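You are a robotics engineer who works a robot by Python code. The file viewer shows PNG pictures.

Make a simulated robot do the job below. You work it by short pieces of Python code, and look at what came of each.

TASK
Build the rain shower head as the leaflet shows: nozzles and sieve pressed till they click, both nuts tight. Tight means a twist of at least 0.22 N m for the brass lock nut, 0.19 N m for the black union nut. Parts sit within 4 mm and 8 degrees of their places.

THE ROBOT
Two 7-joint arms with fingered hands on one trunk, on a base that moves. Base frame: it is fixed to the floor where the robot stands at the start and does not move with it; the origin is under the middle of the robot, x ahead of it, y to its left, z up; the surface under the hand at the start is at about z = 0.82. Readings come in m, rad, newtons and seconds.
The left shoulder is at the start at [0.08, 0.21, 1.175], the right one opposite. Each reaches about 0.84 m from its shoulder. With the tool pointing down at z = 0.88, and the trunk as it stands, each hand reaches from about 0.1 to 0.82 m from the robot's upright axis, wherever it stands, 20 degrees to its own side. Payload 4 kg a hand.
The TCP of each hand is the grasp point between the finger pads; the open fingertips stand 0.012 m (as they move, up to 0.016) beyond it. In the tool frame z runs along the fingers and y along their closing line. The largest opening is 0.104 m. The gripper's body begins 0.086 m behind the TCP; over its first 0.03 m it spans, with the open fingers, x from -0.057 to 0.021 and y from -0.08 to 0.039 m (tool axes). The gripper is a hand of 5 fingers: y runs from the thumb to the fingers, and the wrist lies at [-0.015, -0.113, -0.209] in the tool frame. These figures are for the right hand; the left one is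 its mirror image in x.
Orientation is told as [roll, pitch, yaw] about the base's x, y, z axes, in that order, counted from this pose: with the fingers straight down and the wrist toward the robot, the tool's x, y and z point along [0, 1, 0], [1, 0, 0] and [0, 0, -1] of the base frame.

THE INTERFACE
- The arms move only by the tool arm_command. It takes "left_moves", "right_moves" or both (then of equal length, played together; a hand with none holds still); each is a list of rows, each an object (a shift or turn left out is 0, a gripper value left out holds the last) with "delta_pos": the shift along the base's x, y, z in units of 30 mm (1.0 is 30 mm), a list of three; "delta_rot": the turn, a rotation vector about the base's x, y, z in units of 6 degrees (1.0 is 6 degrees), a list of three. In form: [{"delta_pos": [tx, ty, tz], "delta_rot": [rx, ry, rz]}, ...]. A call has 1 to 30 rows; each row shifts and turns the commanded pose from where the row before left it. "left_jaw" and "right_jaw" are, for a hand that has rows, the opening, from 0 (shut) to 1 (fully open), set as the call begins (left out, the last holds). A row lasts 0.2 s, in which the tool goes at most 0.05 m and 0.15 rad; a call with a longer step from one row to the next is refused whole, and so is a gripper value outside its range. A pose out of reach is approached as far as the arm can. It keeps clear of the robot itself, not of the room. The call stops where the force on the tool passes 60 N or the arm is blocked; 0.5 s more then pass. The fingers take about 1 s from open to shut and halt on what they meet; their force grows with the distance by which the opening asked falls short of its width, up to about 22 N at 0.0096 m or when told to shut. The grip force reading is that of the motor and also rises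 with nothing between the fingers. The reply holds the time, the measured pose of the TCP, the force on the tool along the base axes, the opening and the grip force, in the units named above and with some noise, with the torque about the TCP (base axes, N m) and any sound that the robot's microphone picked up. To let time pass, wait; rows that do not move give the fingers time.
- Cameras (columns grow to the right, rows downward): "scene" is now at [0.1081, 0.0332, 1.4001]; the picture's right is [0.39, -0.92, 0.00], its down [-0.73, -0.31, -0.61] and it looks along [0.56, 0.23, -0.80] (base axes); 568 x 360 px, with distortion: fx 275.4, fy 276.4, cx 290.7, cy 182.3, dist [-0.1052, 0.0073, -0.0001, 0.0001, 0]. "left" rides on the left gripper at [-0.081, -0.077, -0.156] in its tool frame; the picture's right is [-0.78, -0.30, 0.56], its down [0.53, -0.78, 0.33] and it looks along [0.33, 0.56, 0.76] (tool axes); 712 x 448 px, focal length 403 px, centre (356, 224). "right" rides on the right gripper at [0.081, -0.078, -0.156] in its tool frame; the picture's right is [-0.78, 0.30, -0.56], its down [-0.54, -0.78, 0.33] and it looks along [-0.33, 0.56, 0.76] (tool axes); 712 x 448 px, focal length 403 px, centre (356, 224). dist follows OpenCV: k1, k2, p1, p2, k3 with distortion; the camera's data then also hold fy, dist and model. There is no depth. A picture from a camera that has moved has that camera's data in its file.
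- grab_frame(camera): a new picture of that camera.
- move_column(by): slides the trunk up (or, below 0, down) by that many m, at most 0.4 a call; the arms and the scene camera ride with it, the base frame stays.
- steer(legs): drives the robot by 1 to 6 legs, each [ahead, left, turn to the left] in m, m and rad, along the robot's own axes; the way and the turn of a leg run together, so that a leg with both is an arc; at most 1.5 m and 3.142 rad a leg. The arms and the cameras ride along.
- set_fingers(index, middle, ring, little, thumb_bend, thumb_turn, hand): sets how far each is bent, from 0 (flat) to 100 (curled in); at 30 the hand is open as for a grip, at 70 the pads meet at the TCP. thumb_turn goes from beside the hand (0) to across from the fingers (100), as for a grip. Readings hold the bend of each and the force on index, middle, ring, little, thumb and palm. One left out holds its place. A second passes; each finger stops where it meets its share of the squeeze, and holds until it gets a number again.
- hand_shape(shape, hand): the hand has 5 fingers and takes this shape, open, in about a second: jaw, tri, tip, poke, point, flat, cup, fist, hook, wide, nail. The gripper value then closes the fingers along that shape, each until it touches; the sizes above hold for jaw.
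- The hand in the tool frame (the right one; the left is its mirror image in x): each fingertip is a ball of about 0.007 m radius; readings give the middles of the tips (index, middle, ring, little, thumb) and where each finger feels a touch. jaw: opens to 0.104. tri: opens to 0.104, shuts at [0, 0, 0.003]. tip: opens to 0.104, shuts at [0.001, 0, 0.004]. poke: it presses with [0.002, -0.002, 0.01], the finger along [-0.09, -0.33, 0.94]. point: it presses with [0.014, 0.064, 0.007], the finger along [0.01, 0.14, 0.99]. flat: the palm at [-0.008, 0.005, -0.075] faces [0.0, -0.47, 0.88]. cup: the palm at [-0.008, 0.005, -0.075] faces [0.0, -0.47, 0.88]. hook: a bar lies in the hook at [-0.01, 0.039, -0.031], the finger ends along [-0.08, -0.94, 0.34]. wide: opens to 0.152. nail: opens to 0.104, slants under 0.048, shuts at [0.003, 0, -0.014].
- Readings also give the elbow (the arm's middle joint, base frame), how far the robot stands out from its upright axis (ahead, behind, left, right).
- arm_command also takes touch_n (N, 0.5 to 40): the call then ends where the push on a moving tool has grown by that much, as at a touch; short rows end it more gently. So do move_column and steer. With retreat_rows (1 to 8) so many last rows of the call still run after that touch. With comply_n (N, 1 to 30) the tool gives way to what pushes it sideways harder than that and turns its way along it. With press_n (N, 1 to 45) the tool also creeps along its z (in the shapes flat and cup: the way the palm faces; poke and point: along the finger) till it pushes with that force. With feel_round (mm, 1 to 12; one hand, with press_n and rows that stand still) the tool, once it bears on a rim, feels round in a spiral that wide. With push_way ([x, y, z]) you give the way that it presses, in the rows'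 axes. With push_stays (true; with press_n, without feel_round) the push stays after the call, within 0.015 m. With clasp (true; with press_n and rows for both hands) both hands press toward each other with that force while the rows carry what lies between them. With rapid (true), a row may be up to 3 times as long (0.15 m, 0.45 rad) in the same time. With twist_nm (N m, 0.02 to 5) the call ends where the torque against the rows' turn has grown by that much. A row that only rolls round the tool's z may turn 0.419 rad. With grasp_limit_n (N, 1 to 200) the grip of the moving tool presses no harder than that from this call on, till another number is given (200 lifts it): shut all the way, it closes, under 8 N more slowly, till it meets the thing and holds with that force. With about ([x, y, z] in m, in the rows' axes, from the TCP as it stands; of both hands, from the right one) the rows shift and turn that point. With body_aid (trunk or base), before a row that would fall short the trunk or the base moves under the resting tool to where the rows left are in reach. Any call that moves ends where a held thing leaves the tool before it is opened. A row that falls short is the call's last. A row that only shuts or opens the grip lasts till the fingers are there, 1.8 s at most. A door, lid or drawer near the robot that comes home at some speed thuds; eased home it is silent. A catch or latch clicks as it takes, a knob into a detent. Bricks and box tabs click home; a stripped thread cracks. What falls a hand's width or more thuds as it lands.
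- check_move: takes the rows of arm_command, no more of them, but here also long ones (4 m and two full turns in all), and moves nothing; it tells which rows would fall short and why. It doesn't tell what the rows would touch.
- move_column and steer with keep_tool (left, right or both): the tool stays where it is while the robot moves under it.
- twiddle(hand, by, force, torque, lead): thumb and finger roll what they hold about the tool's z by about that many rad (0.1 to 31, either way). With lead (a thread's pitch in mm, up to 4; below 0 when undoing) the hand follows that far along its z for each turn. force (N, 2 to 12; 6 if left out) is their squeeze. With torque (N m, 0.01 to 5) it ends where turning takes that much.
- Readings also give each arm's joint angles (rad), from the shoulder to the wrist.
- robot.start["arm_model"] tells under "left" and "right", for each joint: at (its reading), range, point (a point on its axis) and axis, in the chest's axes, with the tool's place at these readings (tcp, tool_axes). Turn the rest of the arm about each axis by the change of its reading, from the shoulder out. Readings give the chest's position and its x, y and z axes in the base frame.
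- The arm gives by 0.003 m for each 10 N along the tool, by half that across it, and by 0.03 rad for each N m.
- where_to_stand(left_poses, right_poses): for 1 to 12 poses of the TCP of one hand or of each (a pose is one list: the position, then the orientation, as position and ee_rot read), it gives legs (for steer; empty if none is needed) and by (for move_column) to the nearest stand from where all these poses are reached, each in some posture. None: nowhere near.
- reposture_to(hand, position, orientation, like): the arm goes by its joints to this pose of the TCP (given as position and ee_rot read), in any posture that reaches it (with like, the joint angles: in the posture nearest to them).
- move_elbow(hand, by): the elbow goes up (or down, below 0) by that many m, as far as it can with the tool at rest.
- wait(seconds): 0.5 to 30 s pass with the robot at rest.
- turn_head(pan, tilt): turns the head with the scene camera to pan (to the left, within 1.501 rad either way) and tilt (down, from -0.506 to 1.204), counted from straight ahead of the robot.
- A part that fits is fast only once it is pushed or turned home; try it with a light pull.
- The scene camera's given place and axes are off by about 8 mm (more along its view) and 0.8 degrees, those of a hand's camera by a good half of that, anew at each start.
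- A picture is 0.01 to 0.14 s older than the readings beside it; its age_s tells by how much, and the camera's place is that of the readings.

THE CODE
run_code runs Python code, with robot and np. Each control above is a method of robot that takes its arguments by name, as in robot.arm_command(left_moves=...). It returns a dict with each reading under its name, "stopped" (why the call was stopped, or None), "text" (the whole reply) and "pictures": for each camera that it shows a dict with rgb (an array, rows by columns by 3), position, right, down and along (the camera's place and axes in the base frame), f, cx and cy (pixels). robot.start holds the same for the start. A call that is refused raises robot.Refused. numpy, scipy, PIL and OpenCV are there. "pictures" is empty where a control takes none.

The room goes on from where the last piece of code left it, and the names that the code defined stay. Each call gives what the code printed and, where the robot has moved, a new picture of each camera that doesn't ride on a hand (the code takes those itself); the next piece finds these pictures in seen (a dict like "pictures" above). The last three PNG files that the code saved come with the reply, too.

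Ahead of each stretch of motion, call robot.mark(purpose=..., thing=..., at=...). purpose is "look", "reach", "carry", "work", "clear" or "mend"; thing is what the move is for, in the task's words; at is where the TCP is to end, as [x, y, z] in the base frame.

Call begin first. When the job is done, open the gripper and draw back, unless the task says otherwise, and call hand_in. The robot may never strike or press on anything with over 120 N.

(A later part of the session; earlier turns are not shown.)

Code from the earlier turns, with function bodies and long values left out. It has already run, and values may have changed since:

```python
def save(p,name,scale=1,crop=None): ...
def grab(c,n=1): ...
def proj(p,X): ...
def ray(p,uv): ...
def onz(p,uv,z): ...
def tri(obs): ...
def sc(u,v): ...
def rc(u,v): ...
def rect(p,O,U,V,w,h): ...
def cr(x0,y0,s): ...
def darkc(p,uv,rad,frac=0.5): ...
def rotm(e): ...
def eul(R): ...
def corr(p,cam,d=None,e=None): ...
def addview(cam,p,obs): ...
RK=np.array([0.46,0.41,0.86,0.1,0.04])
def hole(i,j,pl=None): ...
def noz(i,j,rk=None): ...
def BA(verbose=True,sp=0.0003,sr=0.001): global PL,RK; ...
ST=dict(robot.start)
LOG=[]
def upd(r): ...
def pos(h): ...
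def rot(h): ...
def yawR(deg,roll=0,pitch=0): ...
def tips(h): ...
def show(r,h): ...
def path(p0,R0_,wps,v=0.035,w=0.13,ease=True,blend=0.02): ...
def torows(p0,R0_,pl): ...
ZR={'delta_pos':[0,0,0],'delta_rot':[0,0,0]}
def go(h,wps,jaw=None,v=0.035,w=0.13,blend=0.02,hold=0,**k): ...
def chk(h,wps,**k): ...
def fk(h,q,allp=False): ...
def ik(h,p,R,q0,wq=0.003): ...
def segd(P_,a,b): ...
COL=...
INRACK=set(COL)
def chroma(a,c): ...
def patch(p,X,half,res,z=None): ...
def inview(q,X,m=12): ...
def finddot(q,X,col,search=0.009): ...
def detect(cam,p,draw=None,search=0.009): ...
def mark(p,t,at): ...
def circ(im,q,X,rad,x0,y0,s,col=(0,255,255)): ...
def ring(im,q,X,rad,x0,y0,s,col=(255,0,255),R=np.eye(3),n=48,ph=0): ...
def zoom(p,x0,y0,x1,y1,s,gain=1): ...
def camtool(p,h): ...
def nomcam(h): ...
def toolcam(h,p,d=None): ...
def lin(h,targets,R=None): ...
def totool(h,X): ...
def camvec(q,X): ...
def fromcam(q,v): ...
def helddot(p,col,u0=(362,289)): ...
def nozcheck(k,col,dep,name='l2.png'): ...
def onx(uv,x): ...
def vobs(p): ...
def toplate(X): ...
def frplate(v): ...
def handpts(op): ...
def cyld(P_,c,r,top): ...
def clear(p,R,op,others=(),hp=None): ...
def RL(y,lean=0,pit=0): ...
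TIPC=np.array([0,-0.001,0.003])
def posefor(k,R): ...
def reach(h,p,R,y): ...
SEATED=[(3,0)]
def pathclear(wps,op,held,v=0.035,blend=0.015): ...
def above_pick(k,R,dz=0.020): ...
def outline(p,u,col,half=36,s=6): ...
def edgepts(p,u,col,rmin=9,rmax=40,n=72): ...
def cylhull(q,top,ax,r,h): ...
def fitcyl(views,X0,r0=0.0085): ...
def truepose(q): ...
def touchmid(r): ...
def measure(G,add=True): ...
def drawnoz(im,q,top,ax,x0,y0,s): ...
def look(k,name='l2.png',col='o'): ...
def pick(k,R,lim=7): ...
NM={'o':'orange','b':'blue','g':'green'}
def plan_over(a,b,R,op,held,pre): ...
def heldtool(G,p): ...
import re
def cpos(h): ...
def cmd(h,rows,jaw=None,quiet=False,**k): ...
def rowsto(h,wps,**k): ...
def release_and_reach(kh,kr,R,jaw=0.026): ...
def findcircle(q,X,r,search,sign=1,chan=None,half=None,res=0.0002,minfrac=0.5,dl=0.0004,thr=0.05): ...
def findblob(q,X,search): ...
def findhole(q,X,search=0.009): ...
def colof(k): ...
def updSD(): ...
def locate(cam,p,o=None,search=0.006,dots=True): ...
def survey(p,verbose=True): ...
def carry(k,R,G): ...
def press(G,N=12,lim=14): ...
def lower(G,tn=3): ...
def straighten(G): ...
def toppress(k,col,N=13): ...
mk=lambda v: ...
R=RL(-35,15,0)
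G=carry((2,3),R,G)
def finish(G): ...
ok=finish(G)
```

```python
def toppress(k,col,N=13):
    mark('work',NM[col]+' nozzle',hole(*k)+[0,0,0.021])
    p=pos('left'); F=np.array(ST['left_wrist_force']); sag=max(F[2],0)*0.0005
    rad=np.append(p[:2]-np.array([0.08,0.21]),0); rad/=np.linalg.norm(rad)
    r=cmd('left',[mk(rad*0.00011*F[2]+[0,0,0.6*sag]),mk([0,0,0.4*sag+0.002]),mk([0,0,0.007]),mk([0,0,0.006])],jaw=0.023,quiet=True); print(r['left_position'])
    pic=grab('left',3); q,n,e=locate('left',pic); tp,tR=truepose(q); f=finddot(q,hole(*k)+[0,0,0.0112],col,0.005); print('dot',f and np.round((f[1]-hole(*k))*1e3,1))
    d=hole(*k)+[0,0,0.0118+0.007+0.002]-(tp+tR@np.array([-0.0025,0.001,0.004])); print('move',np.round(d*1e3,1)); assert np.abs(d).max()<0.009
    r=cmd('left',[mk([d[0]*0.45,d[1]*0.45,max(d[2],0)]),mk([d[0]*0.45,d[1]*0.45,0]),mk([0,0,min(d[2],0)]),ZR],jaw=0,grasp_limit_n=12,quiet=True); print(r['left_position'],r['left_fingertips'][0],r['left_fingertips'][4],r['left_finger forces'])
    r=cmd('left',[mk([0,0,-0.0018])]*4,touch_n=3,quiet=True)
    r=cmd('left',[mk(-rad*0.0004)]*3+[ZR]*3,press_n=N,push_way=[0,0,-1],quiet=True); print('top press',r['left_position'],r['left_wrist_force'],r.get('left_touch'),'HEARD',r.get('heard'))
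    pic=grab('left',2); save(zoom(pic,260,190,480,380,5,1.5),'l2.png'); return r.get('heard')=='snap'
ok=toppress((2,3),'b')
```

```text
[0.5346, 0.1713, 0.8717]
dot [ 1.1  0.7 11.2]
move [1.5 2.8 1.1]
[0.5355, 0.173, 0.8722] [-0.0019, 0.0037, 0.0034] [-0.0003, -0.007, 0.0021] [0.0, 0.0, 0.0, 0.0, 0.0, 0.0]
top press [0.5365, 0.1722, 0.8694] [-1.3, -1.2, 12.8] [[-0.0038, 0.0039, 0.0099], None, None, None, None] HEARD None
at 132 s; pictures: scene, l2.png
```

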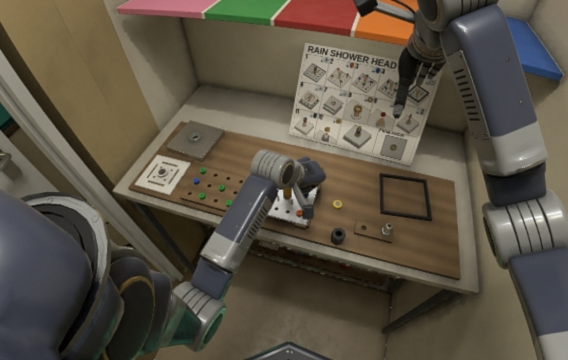

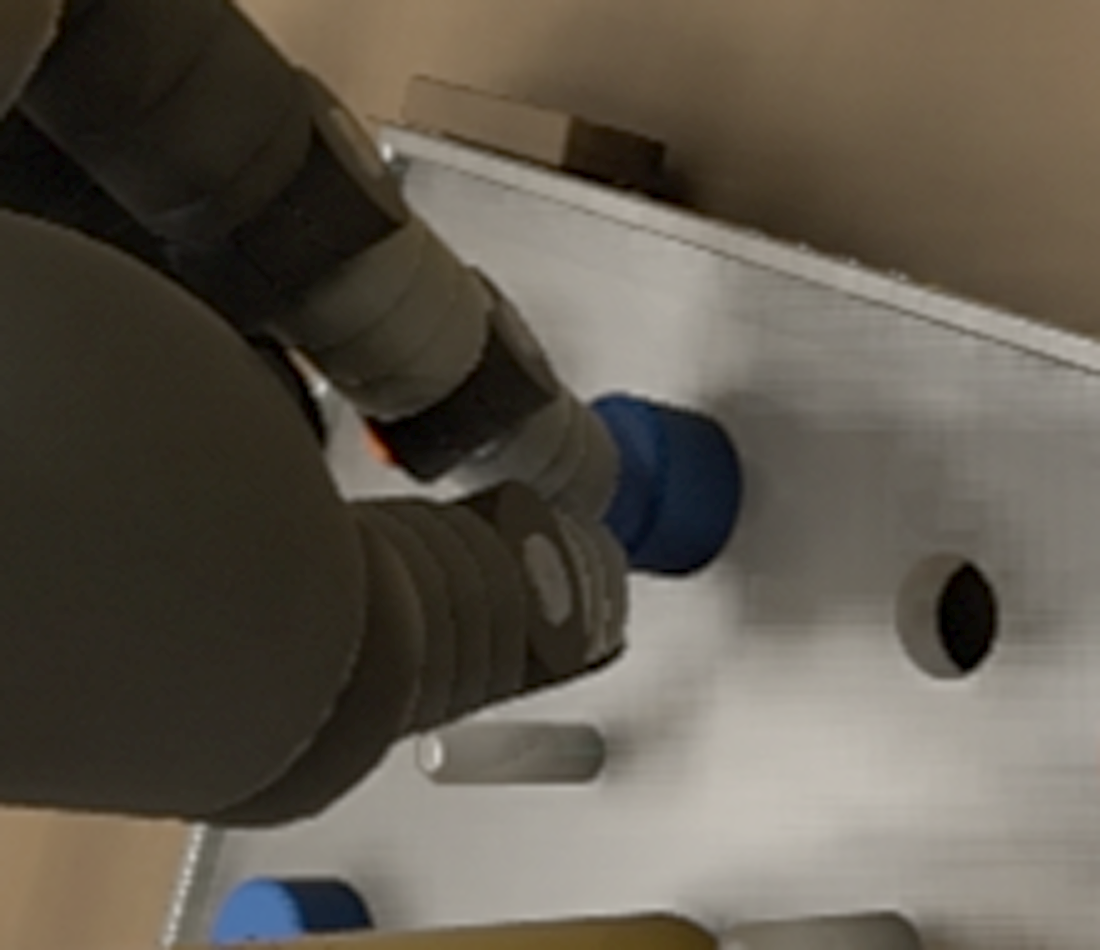

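```python
for t in LOG[-9:]:
    L=t.split('\n'); print([l for l in L if l.startswith(('clock','left_position','left_wrist','heard','stopped'))])
print(sum('heard' in t for t in LOG),[re.findall(r'clock: [\d.]+|heard.*',t) for t in LOG if 'heard' in t])
```

```text
['clock: 118.9', 'left_position: [0.4236, 0.3968, 0.8558]', 'left_wrist_force: [0.6, 0.3, 0.0]']
['clock: 122.2', 'left_position: [0.5385, 0.1695, 0.8716]', 'left_wrist_force: [0.7, -0.3, -0.8]']
['clock: 122.8', 'left_position: [0.5363, 0.171, 0.8719]', 'left_wrist_force: [-0.3, 0.5, 0.1]']
['clock: 124.6', 'left_position: [0.535, 0.171, 0.8652]', 'left_wrist_force: [0.4, 0.3, -0.7]', "stopped in row 6 (left hand): the force on the tool changed by as much as was asked; the commanded pose now lies on the row's line, as far along as the tool got"]
['clock: 126.1', 'left_position: [0.5358, 0.1709, 0.8584]', 'left_wrist_force: [0.9, -0.4, 10.0]']
['clock: 127.3', 'left_position: [0.5346, 0.1713, 0.8717]', 'left_wrist_force: [-0.4, -0.5, -0.9]']
['clock: 128.6', 'left_position: [0.5355, 0.173, 0.8722]', 'left_wrist_force: [-0.1, 0.4, 0.3]']
['clock: 129.7', 'left_position: [0.5366, 0.1725, 0.8712]', 'left_wrist_force: [-0.6, -0.4, -0.3]', 'heard: snap', "stopped in row 3 (left hand): the force on the tool changed by as much as was asked; the commanded pose now lies on the row's line, as far along as the tool got"]
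['clock: 131.4', 'left_position: [0.5365, 0.1722, 0.8694]', 'left_wrist_force: [-1.3, -1.2, 12.8]']
7 [['clock: 26.9', 'heard: snap'], ['clock: 46.9', 'heard: snap'], ['clock: 60.5', 'heard: snap'], ['clock: 75.5', 'heard: snap'], ['clock: 88.7', 'heard: snap'], ['clock: 111.6', 'heard: snap'], ['clock: 129.7', 'heard: snap']]
at 132 s; pictures: none, as the robot has not moved
```

```python
_cmd=cmd
def cmd(h,rows,jaw=None,quiet=False,**k):
    r=_cmd(h,rows,jaw,quiet,**k)
    if quiet and r.get('heard'): print('   >>> heard',r['heard'])
    return r
def pick(k,R,lim=7,up=0.0009):
    p=grab('left',3)
    o=detect('left',p); q,n,e=locate('left',p,o); tp,tR=truepose(q)
    f=finddot(q,noz(*k),COL[k],0.005); N=f[1] if f else noz(*k)
    d=N+[0,0,-0.003]-(tp+tR@TIPC); print('pick n',n,'dot',np.round((N-noz(*k))*1e3,1) if f else None,'move',np.round(d*1e3,1),'pose err',np.round((tp-pos('left'))*1e3,1))
    assert np.linalg.norm(d[:2])<0.007 and -0.030<d[2]<-0.012
    p0=pos('left'); t=p0+d*[0.85,0.85,1]
    rows=lin('left',[(np.array([t[0],t[1],max(t[2]+0.011,p0[2]-0.005)]),0.007),(t+[0,0,0.002],0.005),(t-[0,0,0.004],0.0013)])
    r=cmd('left',rows,quiet=True,touch_n=2); print('   down',np.round((pos('left')-t)*1e3,1),bool(r['stopped']),r.get('left_touch'))
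    p=grab('left',2); q,n,e=locate('left',p); tp,tR=truepose(q); f=finddot(q,noz(*k),COL[k],0.005); N=f[1] if f else N
    off=N-[0,0,0.003]-(tp+tR@TIPC); print('   off',np.round(off*1e3,1),bool(f)); assert np.abs(off).max()<0.004
    r=cmd('left',[mk([off[0]*0.9,off[1]*0.9,up]),ZR,ZR],jaw=0,grasp_limit_n=lim,quiet=True)
    print('   grip',r['left_position'],r['left_finger forces'],'tips',r['left_fingertips'][0],r['left_fingertips'][4])
    INRACK.discard(k)
    p=grab('left',3); q,n,e=locate('left',p); tp,tR=truepose(q); u=helddot(p,COL[k],proj(q,N)); X=onz(q,u,RK[2])
    G=dict(col=COL[k],dep=camvec(q,X)[2],th=(X-tp)@tR,u=u)
    print('   in rack',np.round((X-N)*1e3,1),'tool',np.round(G['th']*1e3,1),u,'dot over tips',np.round((X-tp-tR@TIPC)[2]*1e3,1))
    im=zoom(p,300,230,430,350,7,1.5); ring(im,q,N-[0,0,.0003],0.0085,300,230,7); ring(im,q,N-[0,0,.0103],0.0085,300,230,7,(0,255,255)); save(im,'l3.png')
    return G
R=RL(-27,25,0)
release_and_reach((2,3),(1,0),R,jaw=None); updSD()
G=pick((1,0),R)
```

```text
released [0.5359, 0.1726, 0.889] 0.0 None None cmd-meas [1.9 0.8 1. ]
   seated (0, 3) [ 1.  -0.  10.3] n 3
   seated (2, 3) [ 1.9 -0.  10.3] n 3
path zt 0.94 clearance [ 9.9 21.8 22.7 13.7]
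above [0.4572, 0.485, 0.8736] None cmd-meas [ 0.2 -0.3  0.8]
pick n 3 dot [ 0.2 -0.1 -0. ] move [  0.8  -0.7 -19. ] pose err [-0.4  0.1 -0.7]
   down [0.6 0.1 0.8] True None
   off [-0.4 -0.1 -0.7] True
   grip [0.4575, 0.4847, 0.8563] [6.8, 0.0, 0.0, 0.2, 6.7, 0.1] tips [-0.0012, 0.0148, 0.0042] [0.0, -0.0128, 0.0031]
   in rack [ 2.2 -0.6  0. ] tool [0.8 1.9 2. ] [363.8132 284.2868] dot over tips 1.3
at 141 s; pictures: scene, l.png, l3.png
```

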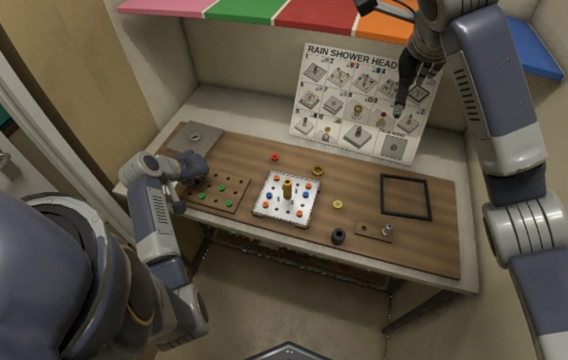

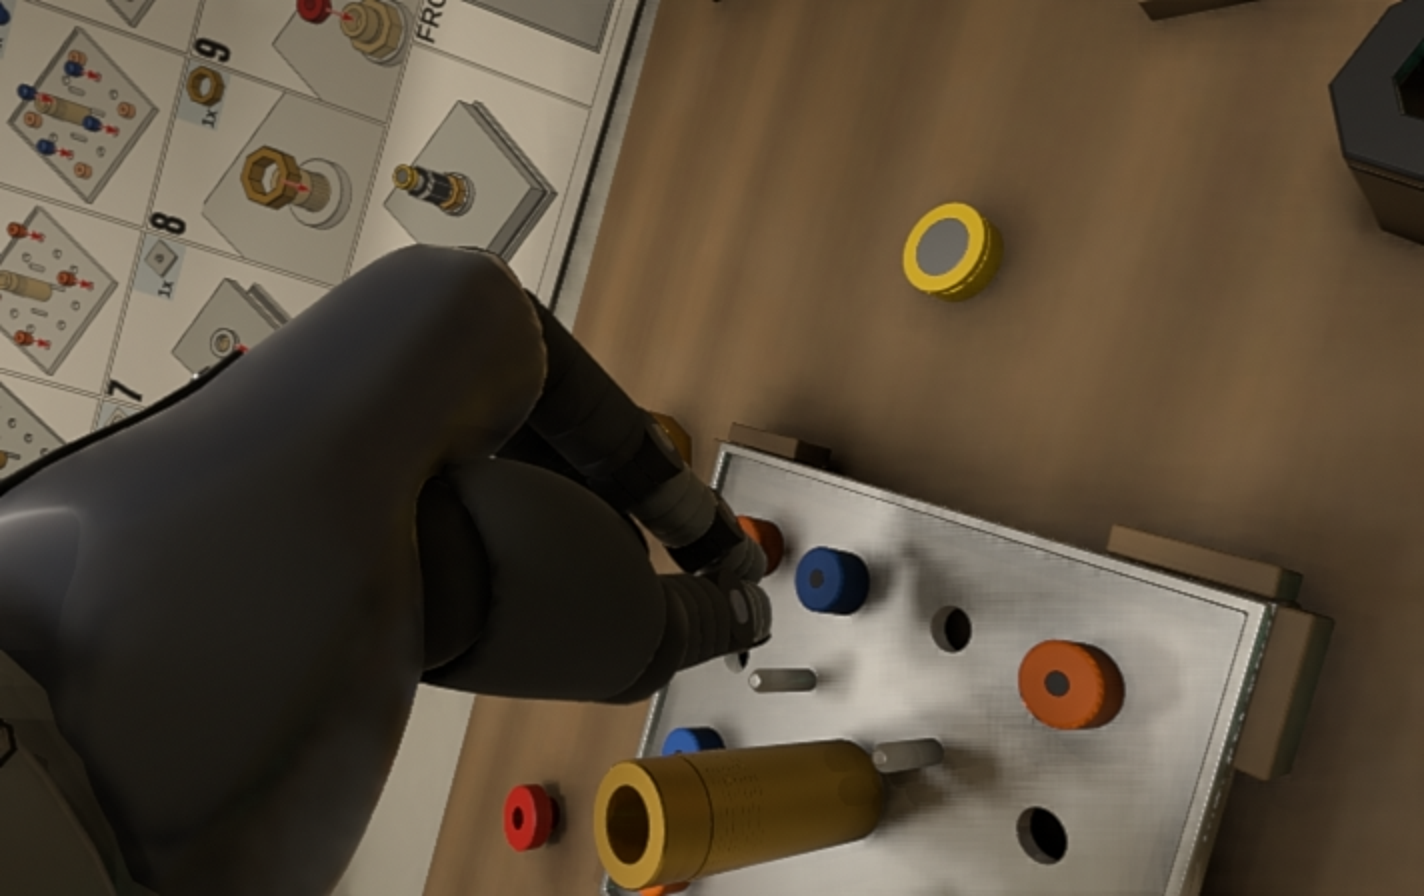

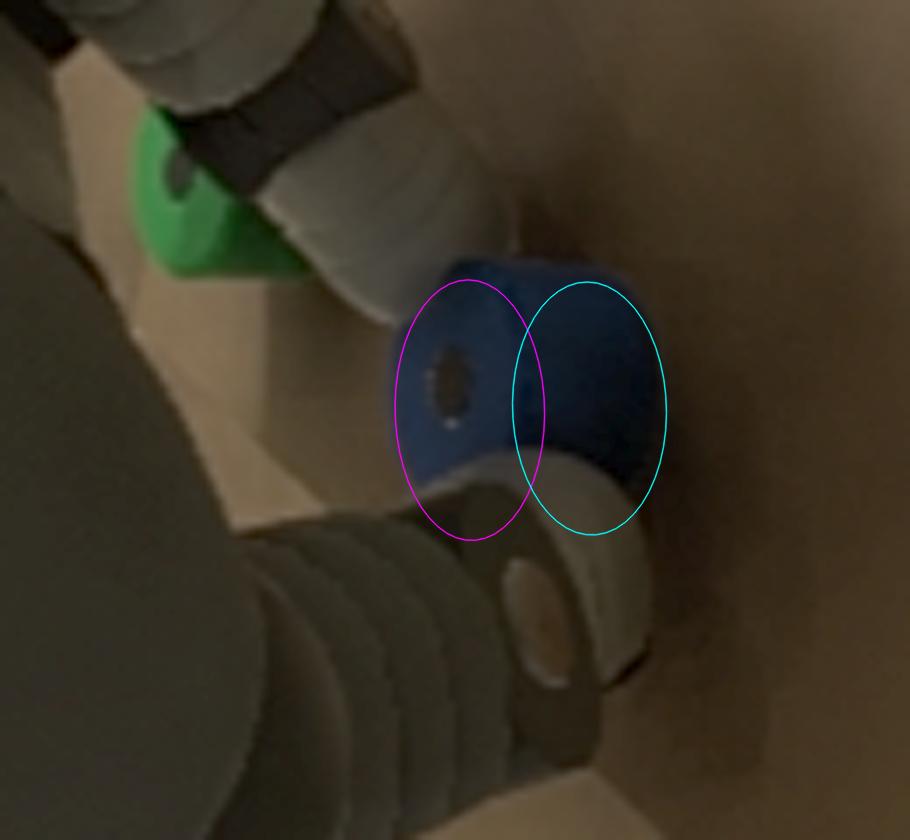

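```python
POFF=np.array([-0.0015,0.0,0.0010])
G=carry((0,2),R,G); save(G['pic'],'l.png',2)
```

```text
path zt 0.89 clearance [13.2 11.4 10.6 14.4]
   carried [0.4664, 0.199, 0.8726] [-0.6, -0.1, -1.1] None [6.1, 0.0, 0.0, 0.1, 6.1, 0.1] tips [-0.0012, 0.0148, 0.0042] [-0.001, -0.0139, 0.0035] cmd-meas [ 0.5 -1.5  0. ]
   n 6 u [365.3788 284.3913] lift 0.7 tool [-0.6  0.7  0.6] dot-hole [-2.2 -0.1 23.8] pose err [ 1.5 -1.5 -1.4]
at 145 s; pictures: scene, l2.png, l.png
```

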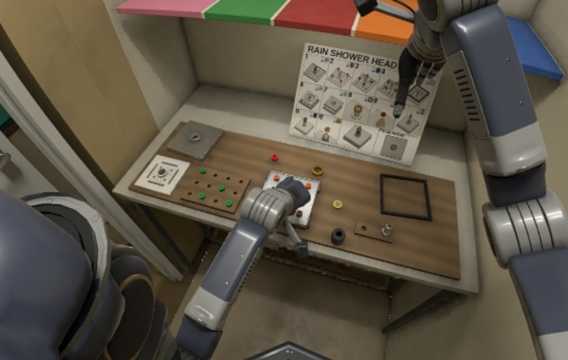

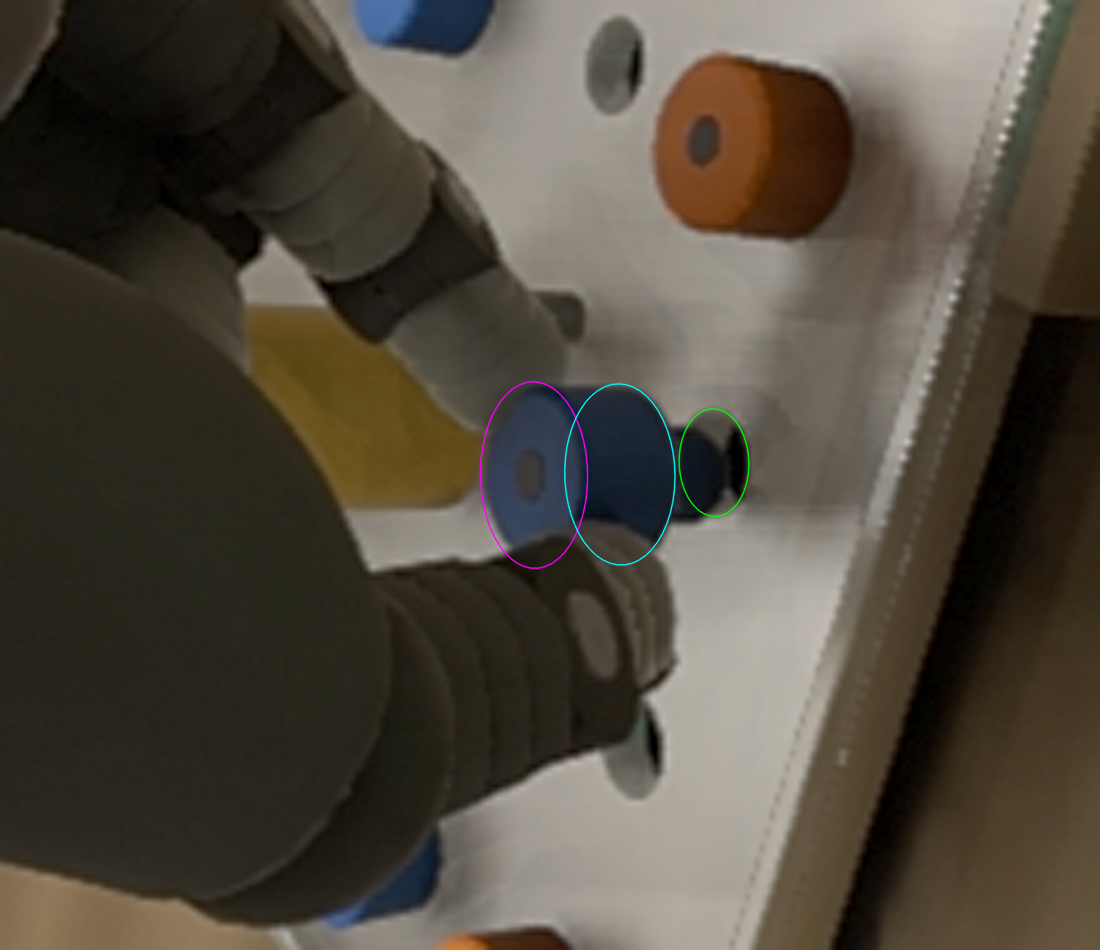

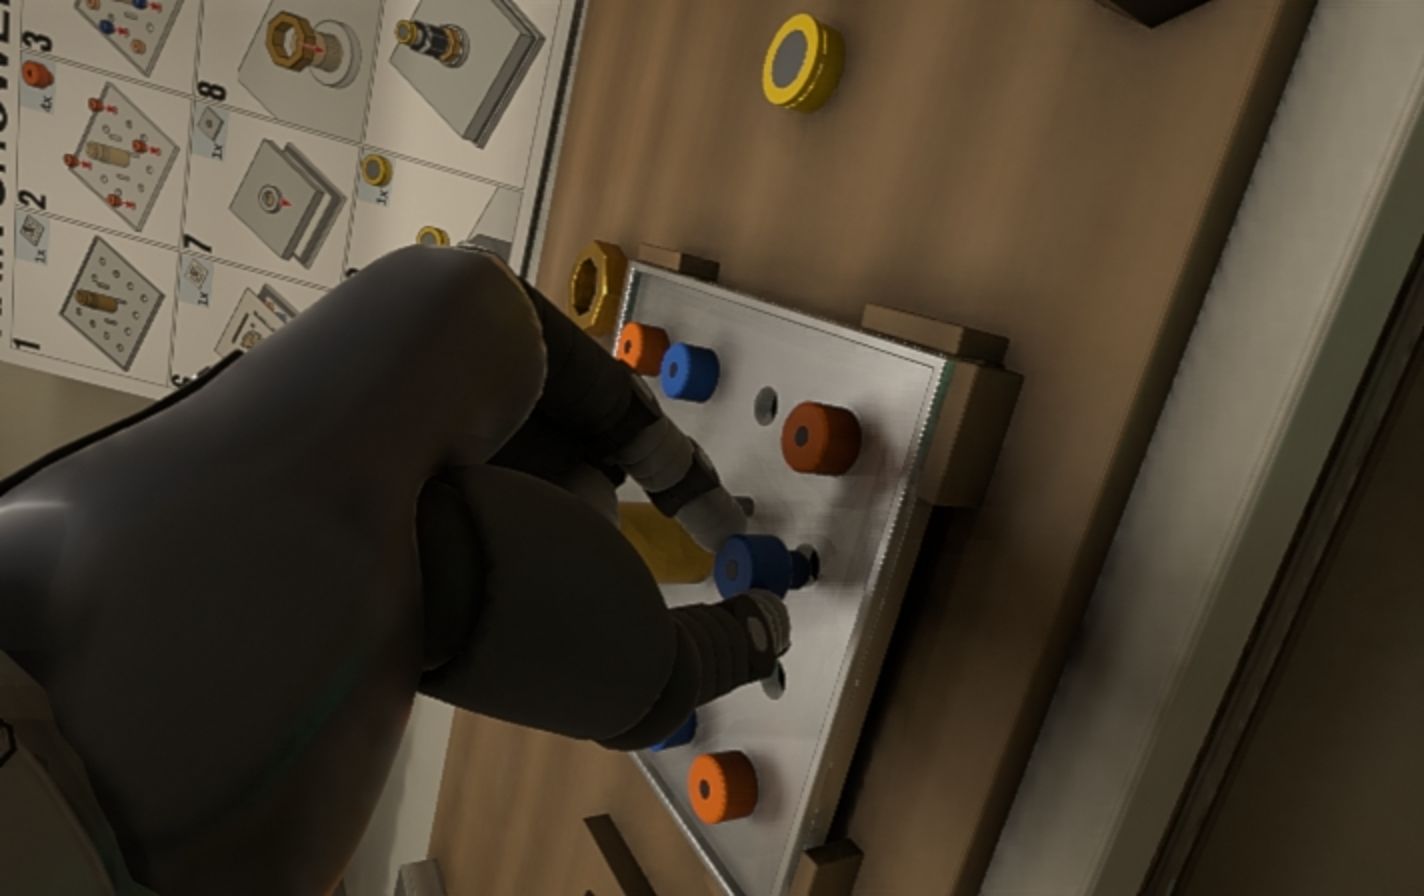

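```python
ok=finish(G); print(ok)
```

```text
n 4 u [365.4094 284.3833] lift 0.7 tool [-0.6  0.7  0.6] dot-hole [-1.2 -0.7 22. ] pose err [ 0.3  0.1 -0.3]
   from seat [0.6 0.8 6.4] True [6.2, 0.1, 0.0, 0.0, 5.8, 0.0]
   n 4 u [364.0496 284.8831] lift 0.9 tool [0.2 0.9 0.7] dot-hole [ 1.9  1.1 16.7] pose err [ 1.1 -0.2 -0.5]
   straightened [0.2, -0.6, -0.7]
   n 4 u [364.4402 284.8541] lift 0.8 tool [0.  0.8 0.7] dot-hole [ 0.  -0.7 17.3] pose err [ 0.7 -0.9 -0.2]
   >>> heard snap
   pressed [0.468, 0.1975, 0.8582] [1.1, 0.3, 10.4] None [15.4, 0.0, 0.0, 0.1, 15.2, 0.0] HEARD snap
   n 3 u [361.4135 284.4983] lift 1.5 tool [1.4 1.7 0.6] dot-hole [ 0.9 -0.  11.1] pose err [ 1.2 -1.  -0.5]
True
at 149 s; pictures: scene, l2.png
```

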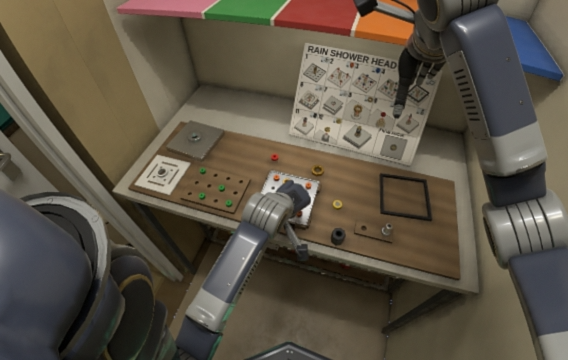

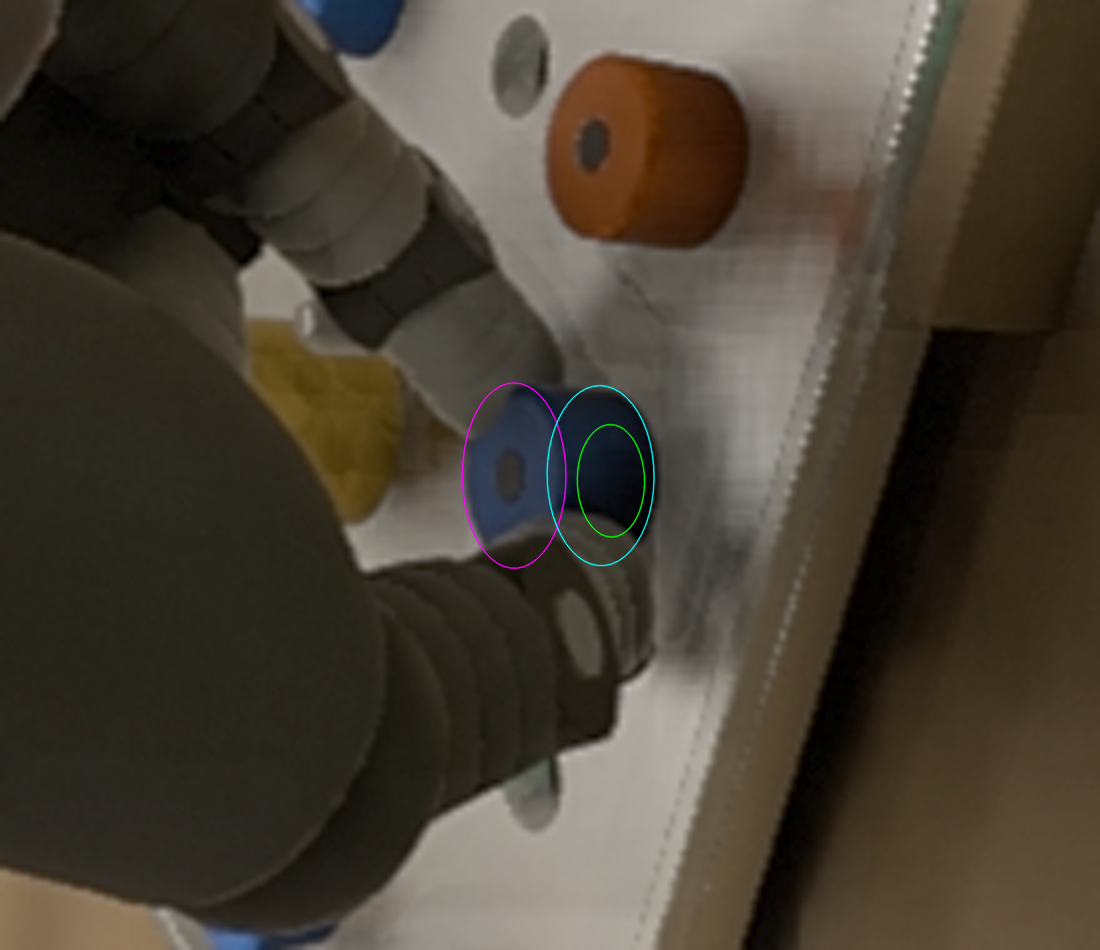

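```python
R=RL(-45,20,0)
release_and_reach((0,2),(0,3),R,jaw=0.024); updSD()
G=pick((0,3),R)
G=carry((1,3),R,G); save(G['pic'],'l.png',2)
```

```text
released [0.4683, 0.1964, 0.8777] 0.0231 None None cmd-meas [0.3 0.9 1. ]
   seated (0, 0) [ 1.5  1.2 10.3] n 5
   seated (3, 3) [ 3.1  0.5 10.3] n 5
   seated (0, 3) [ 2.2  0.3 10.3] n 5
   seated (2, 3) [ 2.9  0.4 10.3] n 5
   seated (0, 2) [ 1.8  0.5 10.3] n 5
path zt 0.89 clearance [15.5  8.6 12.4 13.7]
above [0.4296, 0.3513, 0.8725] None cmd-meas [-0.4  2.5  1.6]
pick n 3 dot [-0.1  0.  -0. ] move [ -0.6   4.2 -18.6] pose err [-0.  -0.6  0.1]
   down [-0.5  3.5  1.9] True [[-0.0031, 0.0251, 0.0125], None, None, None, None]
   off [-0.2 -3.  -1.3] True
   grip [0.4284, 0.3558, 0.856] [2.7, 0.0, 0.0, 0.0, 2.7, 0.0] tips [-0.0013, 0.0134, 0.0041] [-0.0004, -0.0158, 0.0029]
   in rack [-0.1  0.3  0. ] tool [ 0.4 -0.3  2.2] [366.3342 287.9962] dot over tips 0.9
path zt 0.93 clearance [11.   7.9 11.6 41.8]
   carried [0.5034, 0.1664, 0.8742] [0.5, -0.1, 0.1] None [3.3, 0.0, 0.0, 0.0, 3.3, 0.0] tips [-0.0013, 0.0134, 0.0041] [0.0001, -0.0148, 0.0035] cmd-meas [ 0.6  1.  -0.8]
   n 4 u [365.9657 287.4322] lift 0.7 tool [ 0.1 -0.4  1.4] dot-hole [-1.  -1.5 25.9] pose err [ 1.2  0.2 -0.3]
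at 158 s; pictures: scene, l3.png, l2.png, l.png
```

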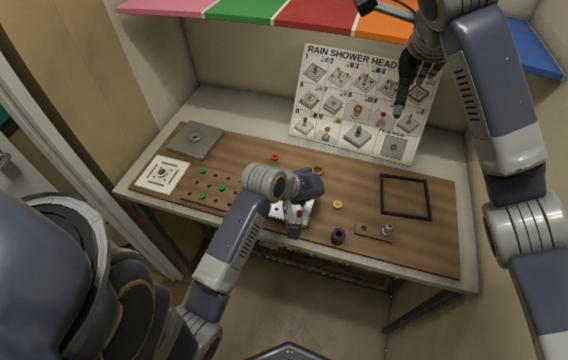

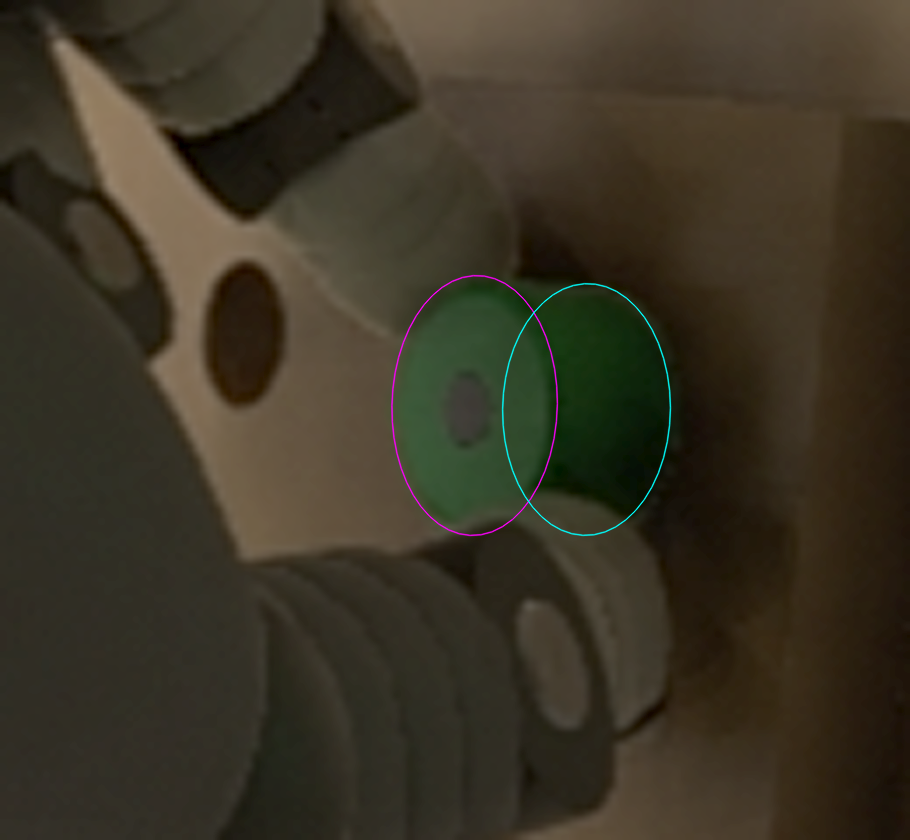

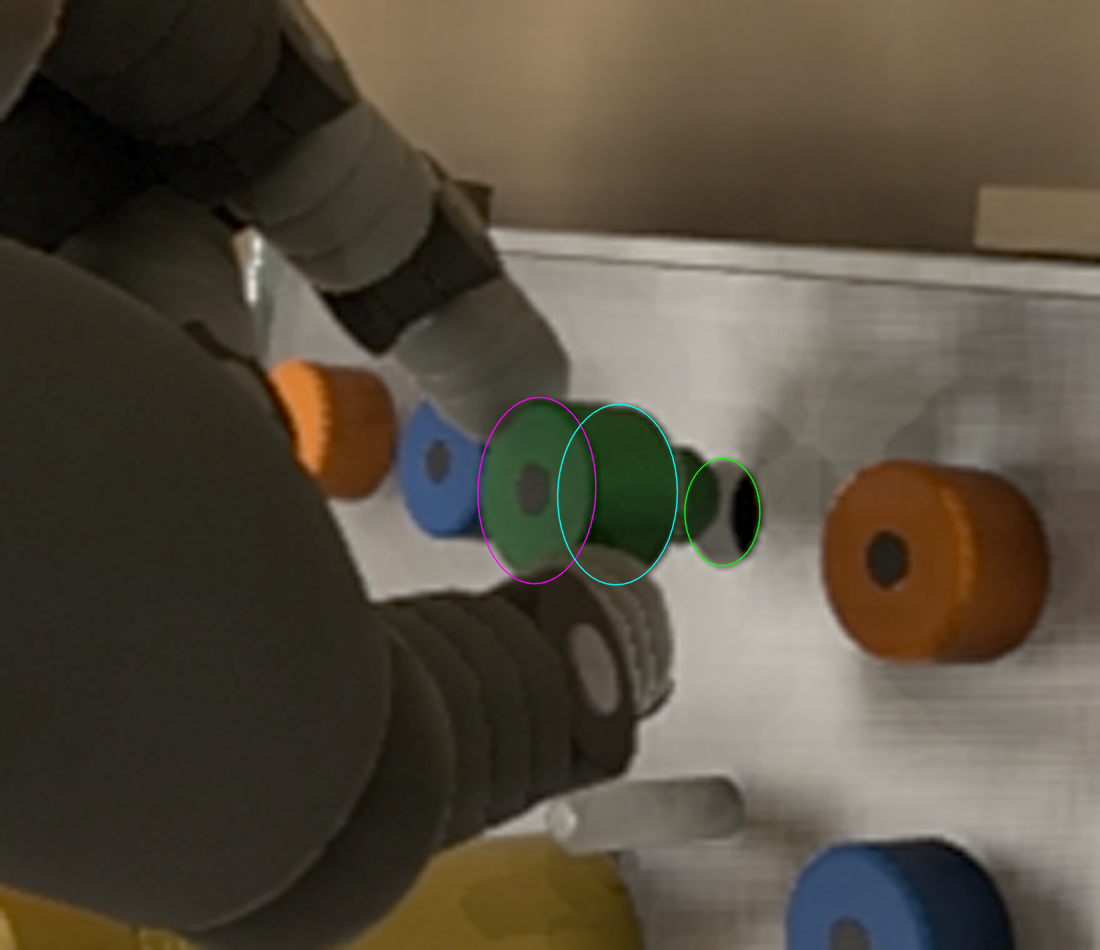

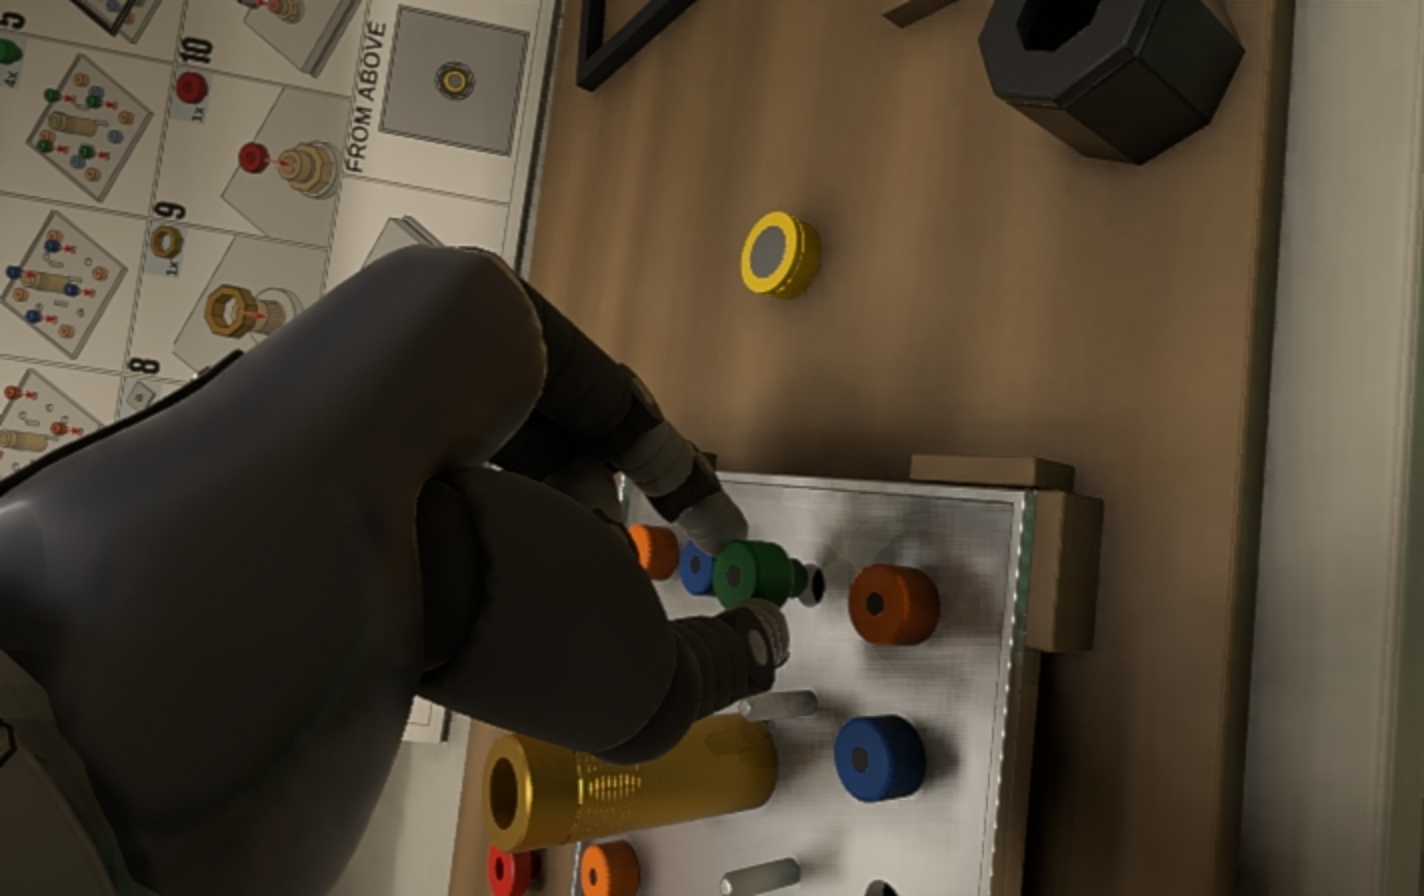

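```python
def lagxy(h): 
    l=cpos(h)-pos(h); l[2]=0; return l
def lower(G,tn=3):
    k=G['k']; mark('work',NM[G['col']]+' nozzle',hole(*k)+[0,0,0.011])
    for it in range(3):
        d=G['d']; e=np.hypot(d[0],d[1])
        if e<(0.0011 if it==0 else 0.0016) and d[2]<0.0245: break
        c=d*[1,1,0]*(0.9 if it==0 else 0.8)+(0.7*lagxy('left') if it==0 else 0)
        p=pos('left'); cmd('left',lin('left',[(p-c-[0,0,max(0,(d[2]-0.0216)*0.8)],0.003)]),quiet=True); measure(G,False)
    d=G['d']
    if np.hypot(d[0],d[1])>0.002: return None
    p=pos('left'); t=p-np.array([0.7*d[0],0.7*d[1],0]); seat=t-[0,0,d[2]-0.0103]; G['seat']=seat
    r=cmd('left',lin('left',[(t-[0,0,0.0008],0.003),(seat-[0,0,0.001],0.0018)]),touch_n=tn,quiet=True)
    print('   from seat',np.round((pos('left')-seat)*1e3,1),bool(r['stopped']),r['left_finger forces']); measure(G,False); return r
import inspect
def pick(k,R,lim=7,up=0.0007):
    p=grab('left',3)
    o=detect('left',p); q,n,e=locate('left',p,o); tp,tR=truepose(q)
    f=finddot(q,noz(*k),COL[k],0.005); N=f[1] if f else noz(*k)
    d=N+[0,0,-0.003]-(tp+tR@TIPC); print('pick n',n,'dot',np.round((N-noz(*k))*1e3,1) if f else None,'move',np.round(d*1e3,1),'pose err',np.round((tp-pos('left'))*1e3,1))
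    assert np.linalg.norm(d[:2])<0.007 and -0.030<d[2]<-0.012
    p0=pos('left'); t=p0+d*[0.9,0.9,1]-0.9*lagxy('left')
    rows=lin('left',[(np.array([t[0],t[1],max(t[2]+0.011,p0[2]-0.005)]),0.007),(t+[0,0,0.002],0.005),(t-[0,0,0.004],0.0013)])
    r=cmd('left',rows,quiet=True,touch_n=2); print('   down',np.round((pos('left')-t)*1e3,1),bool(r['stopped']),r.get('left_touch'))
    p=grab('left',2); q,n,e=locate('left',p); tp,tR=truepose(q); f=finddot(q,noz(*k),COL[k],0.005); N=f[1] if f else N
    off=N-[0,0,0.003]-(tp+tR@TIPC); print('   off',np.round(off*1e3,1),bool(f)); assert np.abs(off).max()<0.004
    r=cmd('left',[mk([off[0]*0.9,off[1]*0.9,up]),ZR,ZR],jaw=0,grasp_limit_n=lim,quiet=True)
    print('   grip',r['left_position'],r['left_finger forces'],'tips',r['left_fingertips'][0],r['left_fingertips'][4])
    INRACK.discard(k)
    p=grab('left',3); q,n,e=locate('left',p); tp,tR=truepose(q); u=helddot(p,COL[k],proj(q,N)); X=onz(q,u,RK[2])
    G=dict(col=COL[k],dep=camvec(q,X)[2],th=(X-tp)@tR,u=u)
    print('   in rack',np.round((X-N)*1e3,1),'tool',np.round(G['th']*1e3,1),u,'dot over tips',np.round((X-tp-tR@TIPC)[2]*1e3,1))
    im=zoom(p,300,230,430,350,7,1.5); ring(im,q,N-[0,0,.0003],0.0085,300,230,7); ring(im,q,N-[0,0,.0103],0.0085,300,230,7,(0,255,255)); save(im,'l3.png')
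    return G
ok=finish(G); print(ok)
```

```text
n 3 u [366.2906 287.7849] lift 0.6 tool [ 0.  -0.6  1.5] dot-hole [ 0.5  0.1 21.6] pose err [ 1.3 -0.3 -1.2]
   from seat [-0.4 -1.3  5.7] True [5.8, 0.1, 0.0, 0.0, 5.3, 0.0]
   n 3 u [366.2704 287.6763] lift 0.6 tool [-0.  -0.5  1.4] dot-hole [-0.5  0.  16.9] pose err [ 1.1  1.1 -0.3]
   >>> heard snap
   pressed [0.5038, 0.1676, 0.8595] [0.6, -1.0, 9.1] None [17.6, 0.0, 0.0, 0.0, 14.4, 0.0] HEARD snap
   n 3 u [362.6447 286.8683] lift 1.4 tool [1.5 0.7 1.2] dot-hole [ 1.3  0.2 11. ] pose err [ 1.5  0.5 -1.2]
True
at 162 s; pictures: scene, l2.png
```

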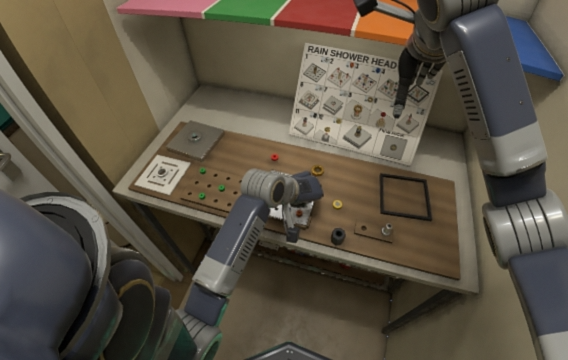

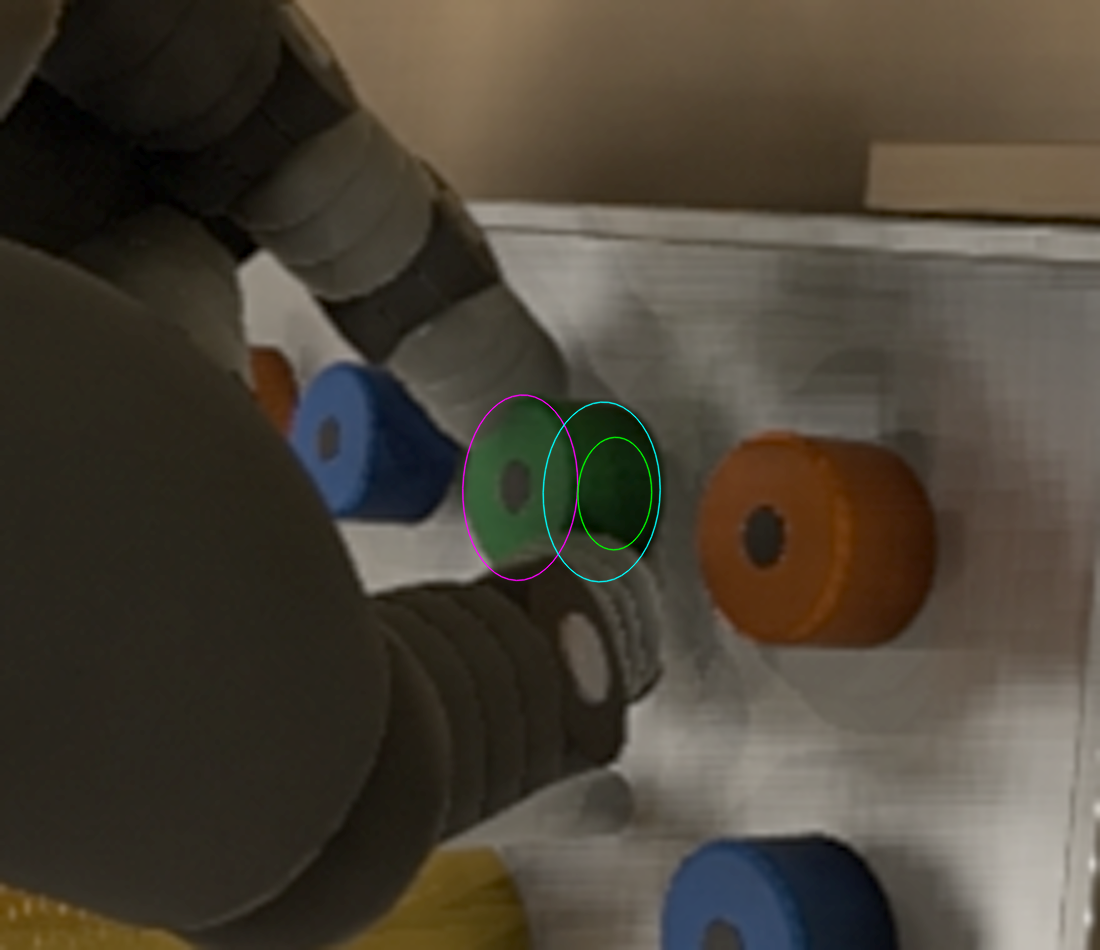

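```python
POFF=np.array([-0.0013,0.0,0.0])
R=RL(-30,12,0); print(clear(posefor((0,1),R),R,0.004,SEATED+[(1,3)]))
release_and_reach((1,3),(1,2),R,jaw=0.024); updSD()
G=pick((1,2),R)
G=carry((0,1),R,G); save(G['pic'],'l.png',2)
```

```text
(np.float64(0.00814251094512539), np.float64(0.008283787480213968), np.float64(0.006820248842755387))
released [0.507, 0.168, 0.8786] 0.0236 None None cmd-meas [-1.5 -0.   1.3]
   seated (3, 0) [ 2.3  1.6 10.3] n 5
   seated (3, 3) [ 2.2  0.  10.3] n 5
   seated (0, 3) [ 1.7 -0.  10.3] n 5
   seated (2, 3) [ 2.1 -0.1 10.3] n 5
   seated (0, 2) [ 1.3  0.4 10.3] n 5
   seated (1, 3) [ 2.   0.5 10.3] n 5
path zt 0.94 clearance [15.   8.8 14.9 13.8]
above [0.467, 0.4018, 0.8732] None cmd-meas [-0.1 -0.2  1.2]
pick n 4 dot [-0.  0. -0.] move [ -0.6   0.3 -18.2] pose err [ 0.4 -0.6 -0.9]
   down [-0.3  0.1  0.6] True [[-0.0031, 0.0249, 0.0132], None, None, None, None]
   off [ 0.6 -0.6 -1.3] True
   grip [0.4658, 0.4024, 0.8561] [6.5, 0.1, 0.0, 0.0, 6.4, 0.0] tips [-0.0022, 0.0119, 0.0034] [0.0, -0.0152, 0.003]
   in rack [ 0.6 -0.1  0. ] tool [-0.1  0.   1.6] [366.2129 286.5809] dot over tips 1.4
path zt 0.89 clearance [11.3 12.8 10.4 23.8]
   carried [0.4633, 0.2298, 0.8717] [-0.3, 0.6, 1.0] None [6.7, 0.0, 0.1, 0.1, 6.7, 0.1] tips [-0.0022, 0.0119, 0.0034] [-0.0014, -0.0142, 0.0029] cmd-meas [ 1.9 -0.6 -0. ]
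   n 5 u [366.5309 285.9941] lift 0.5 tool [-0.7 -0.1  0.9] dot-hole [-2.7  0.6 24.5] pose err [1.4 0.  0.5]
at 172 s; pictures: scene, l3.png, l2.png, l.png
```

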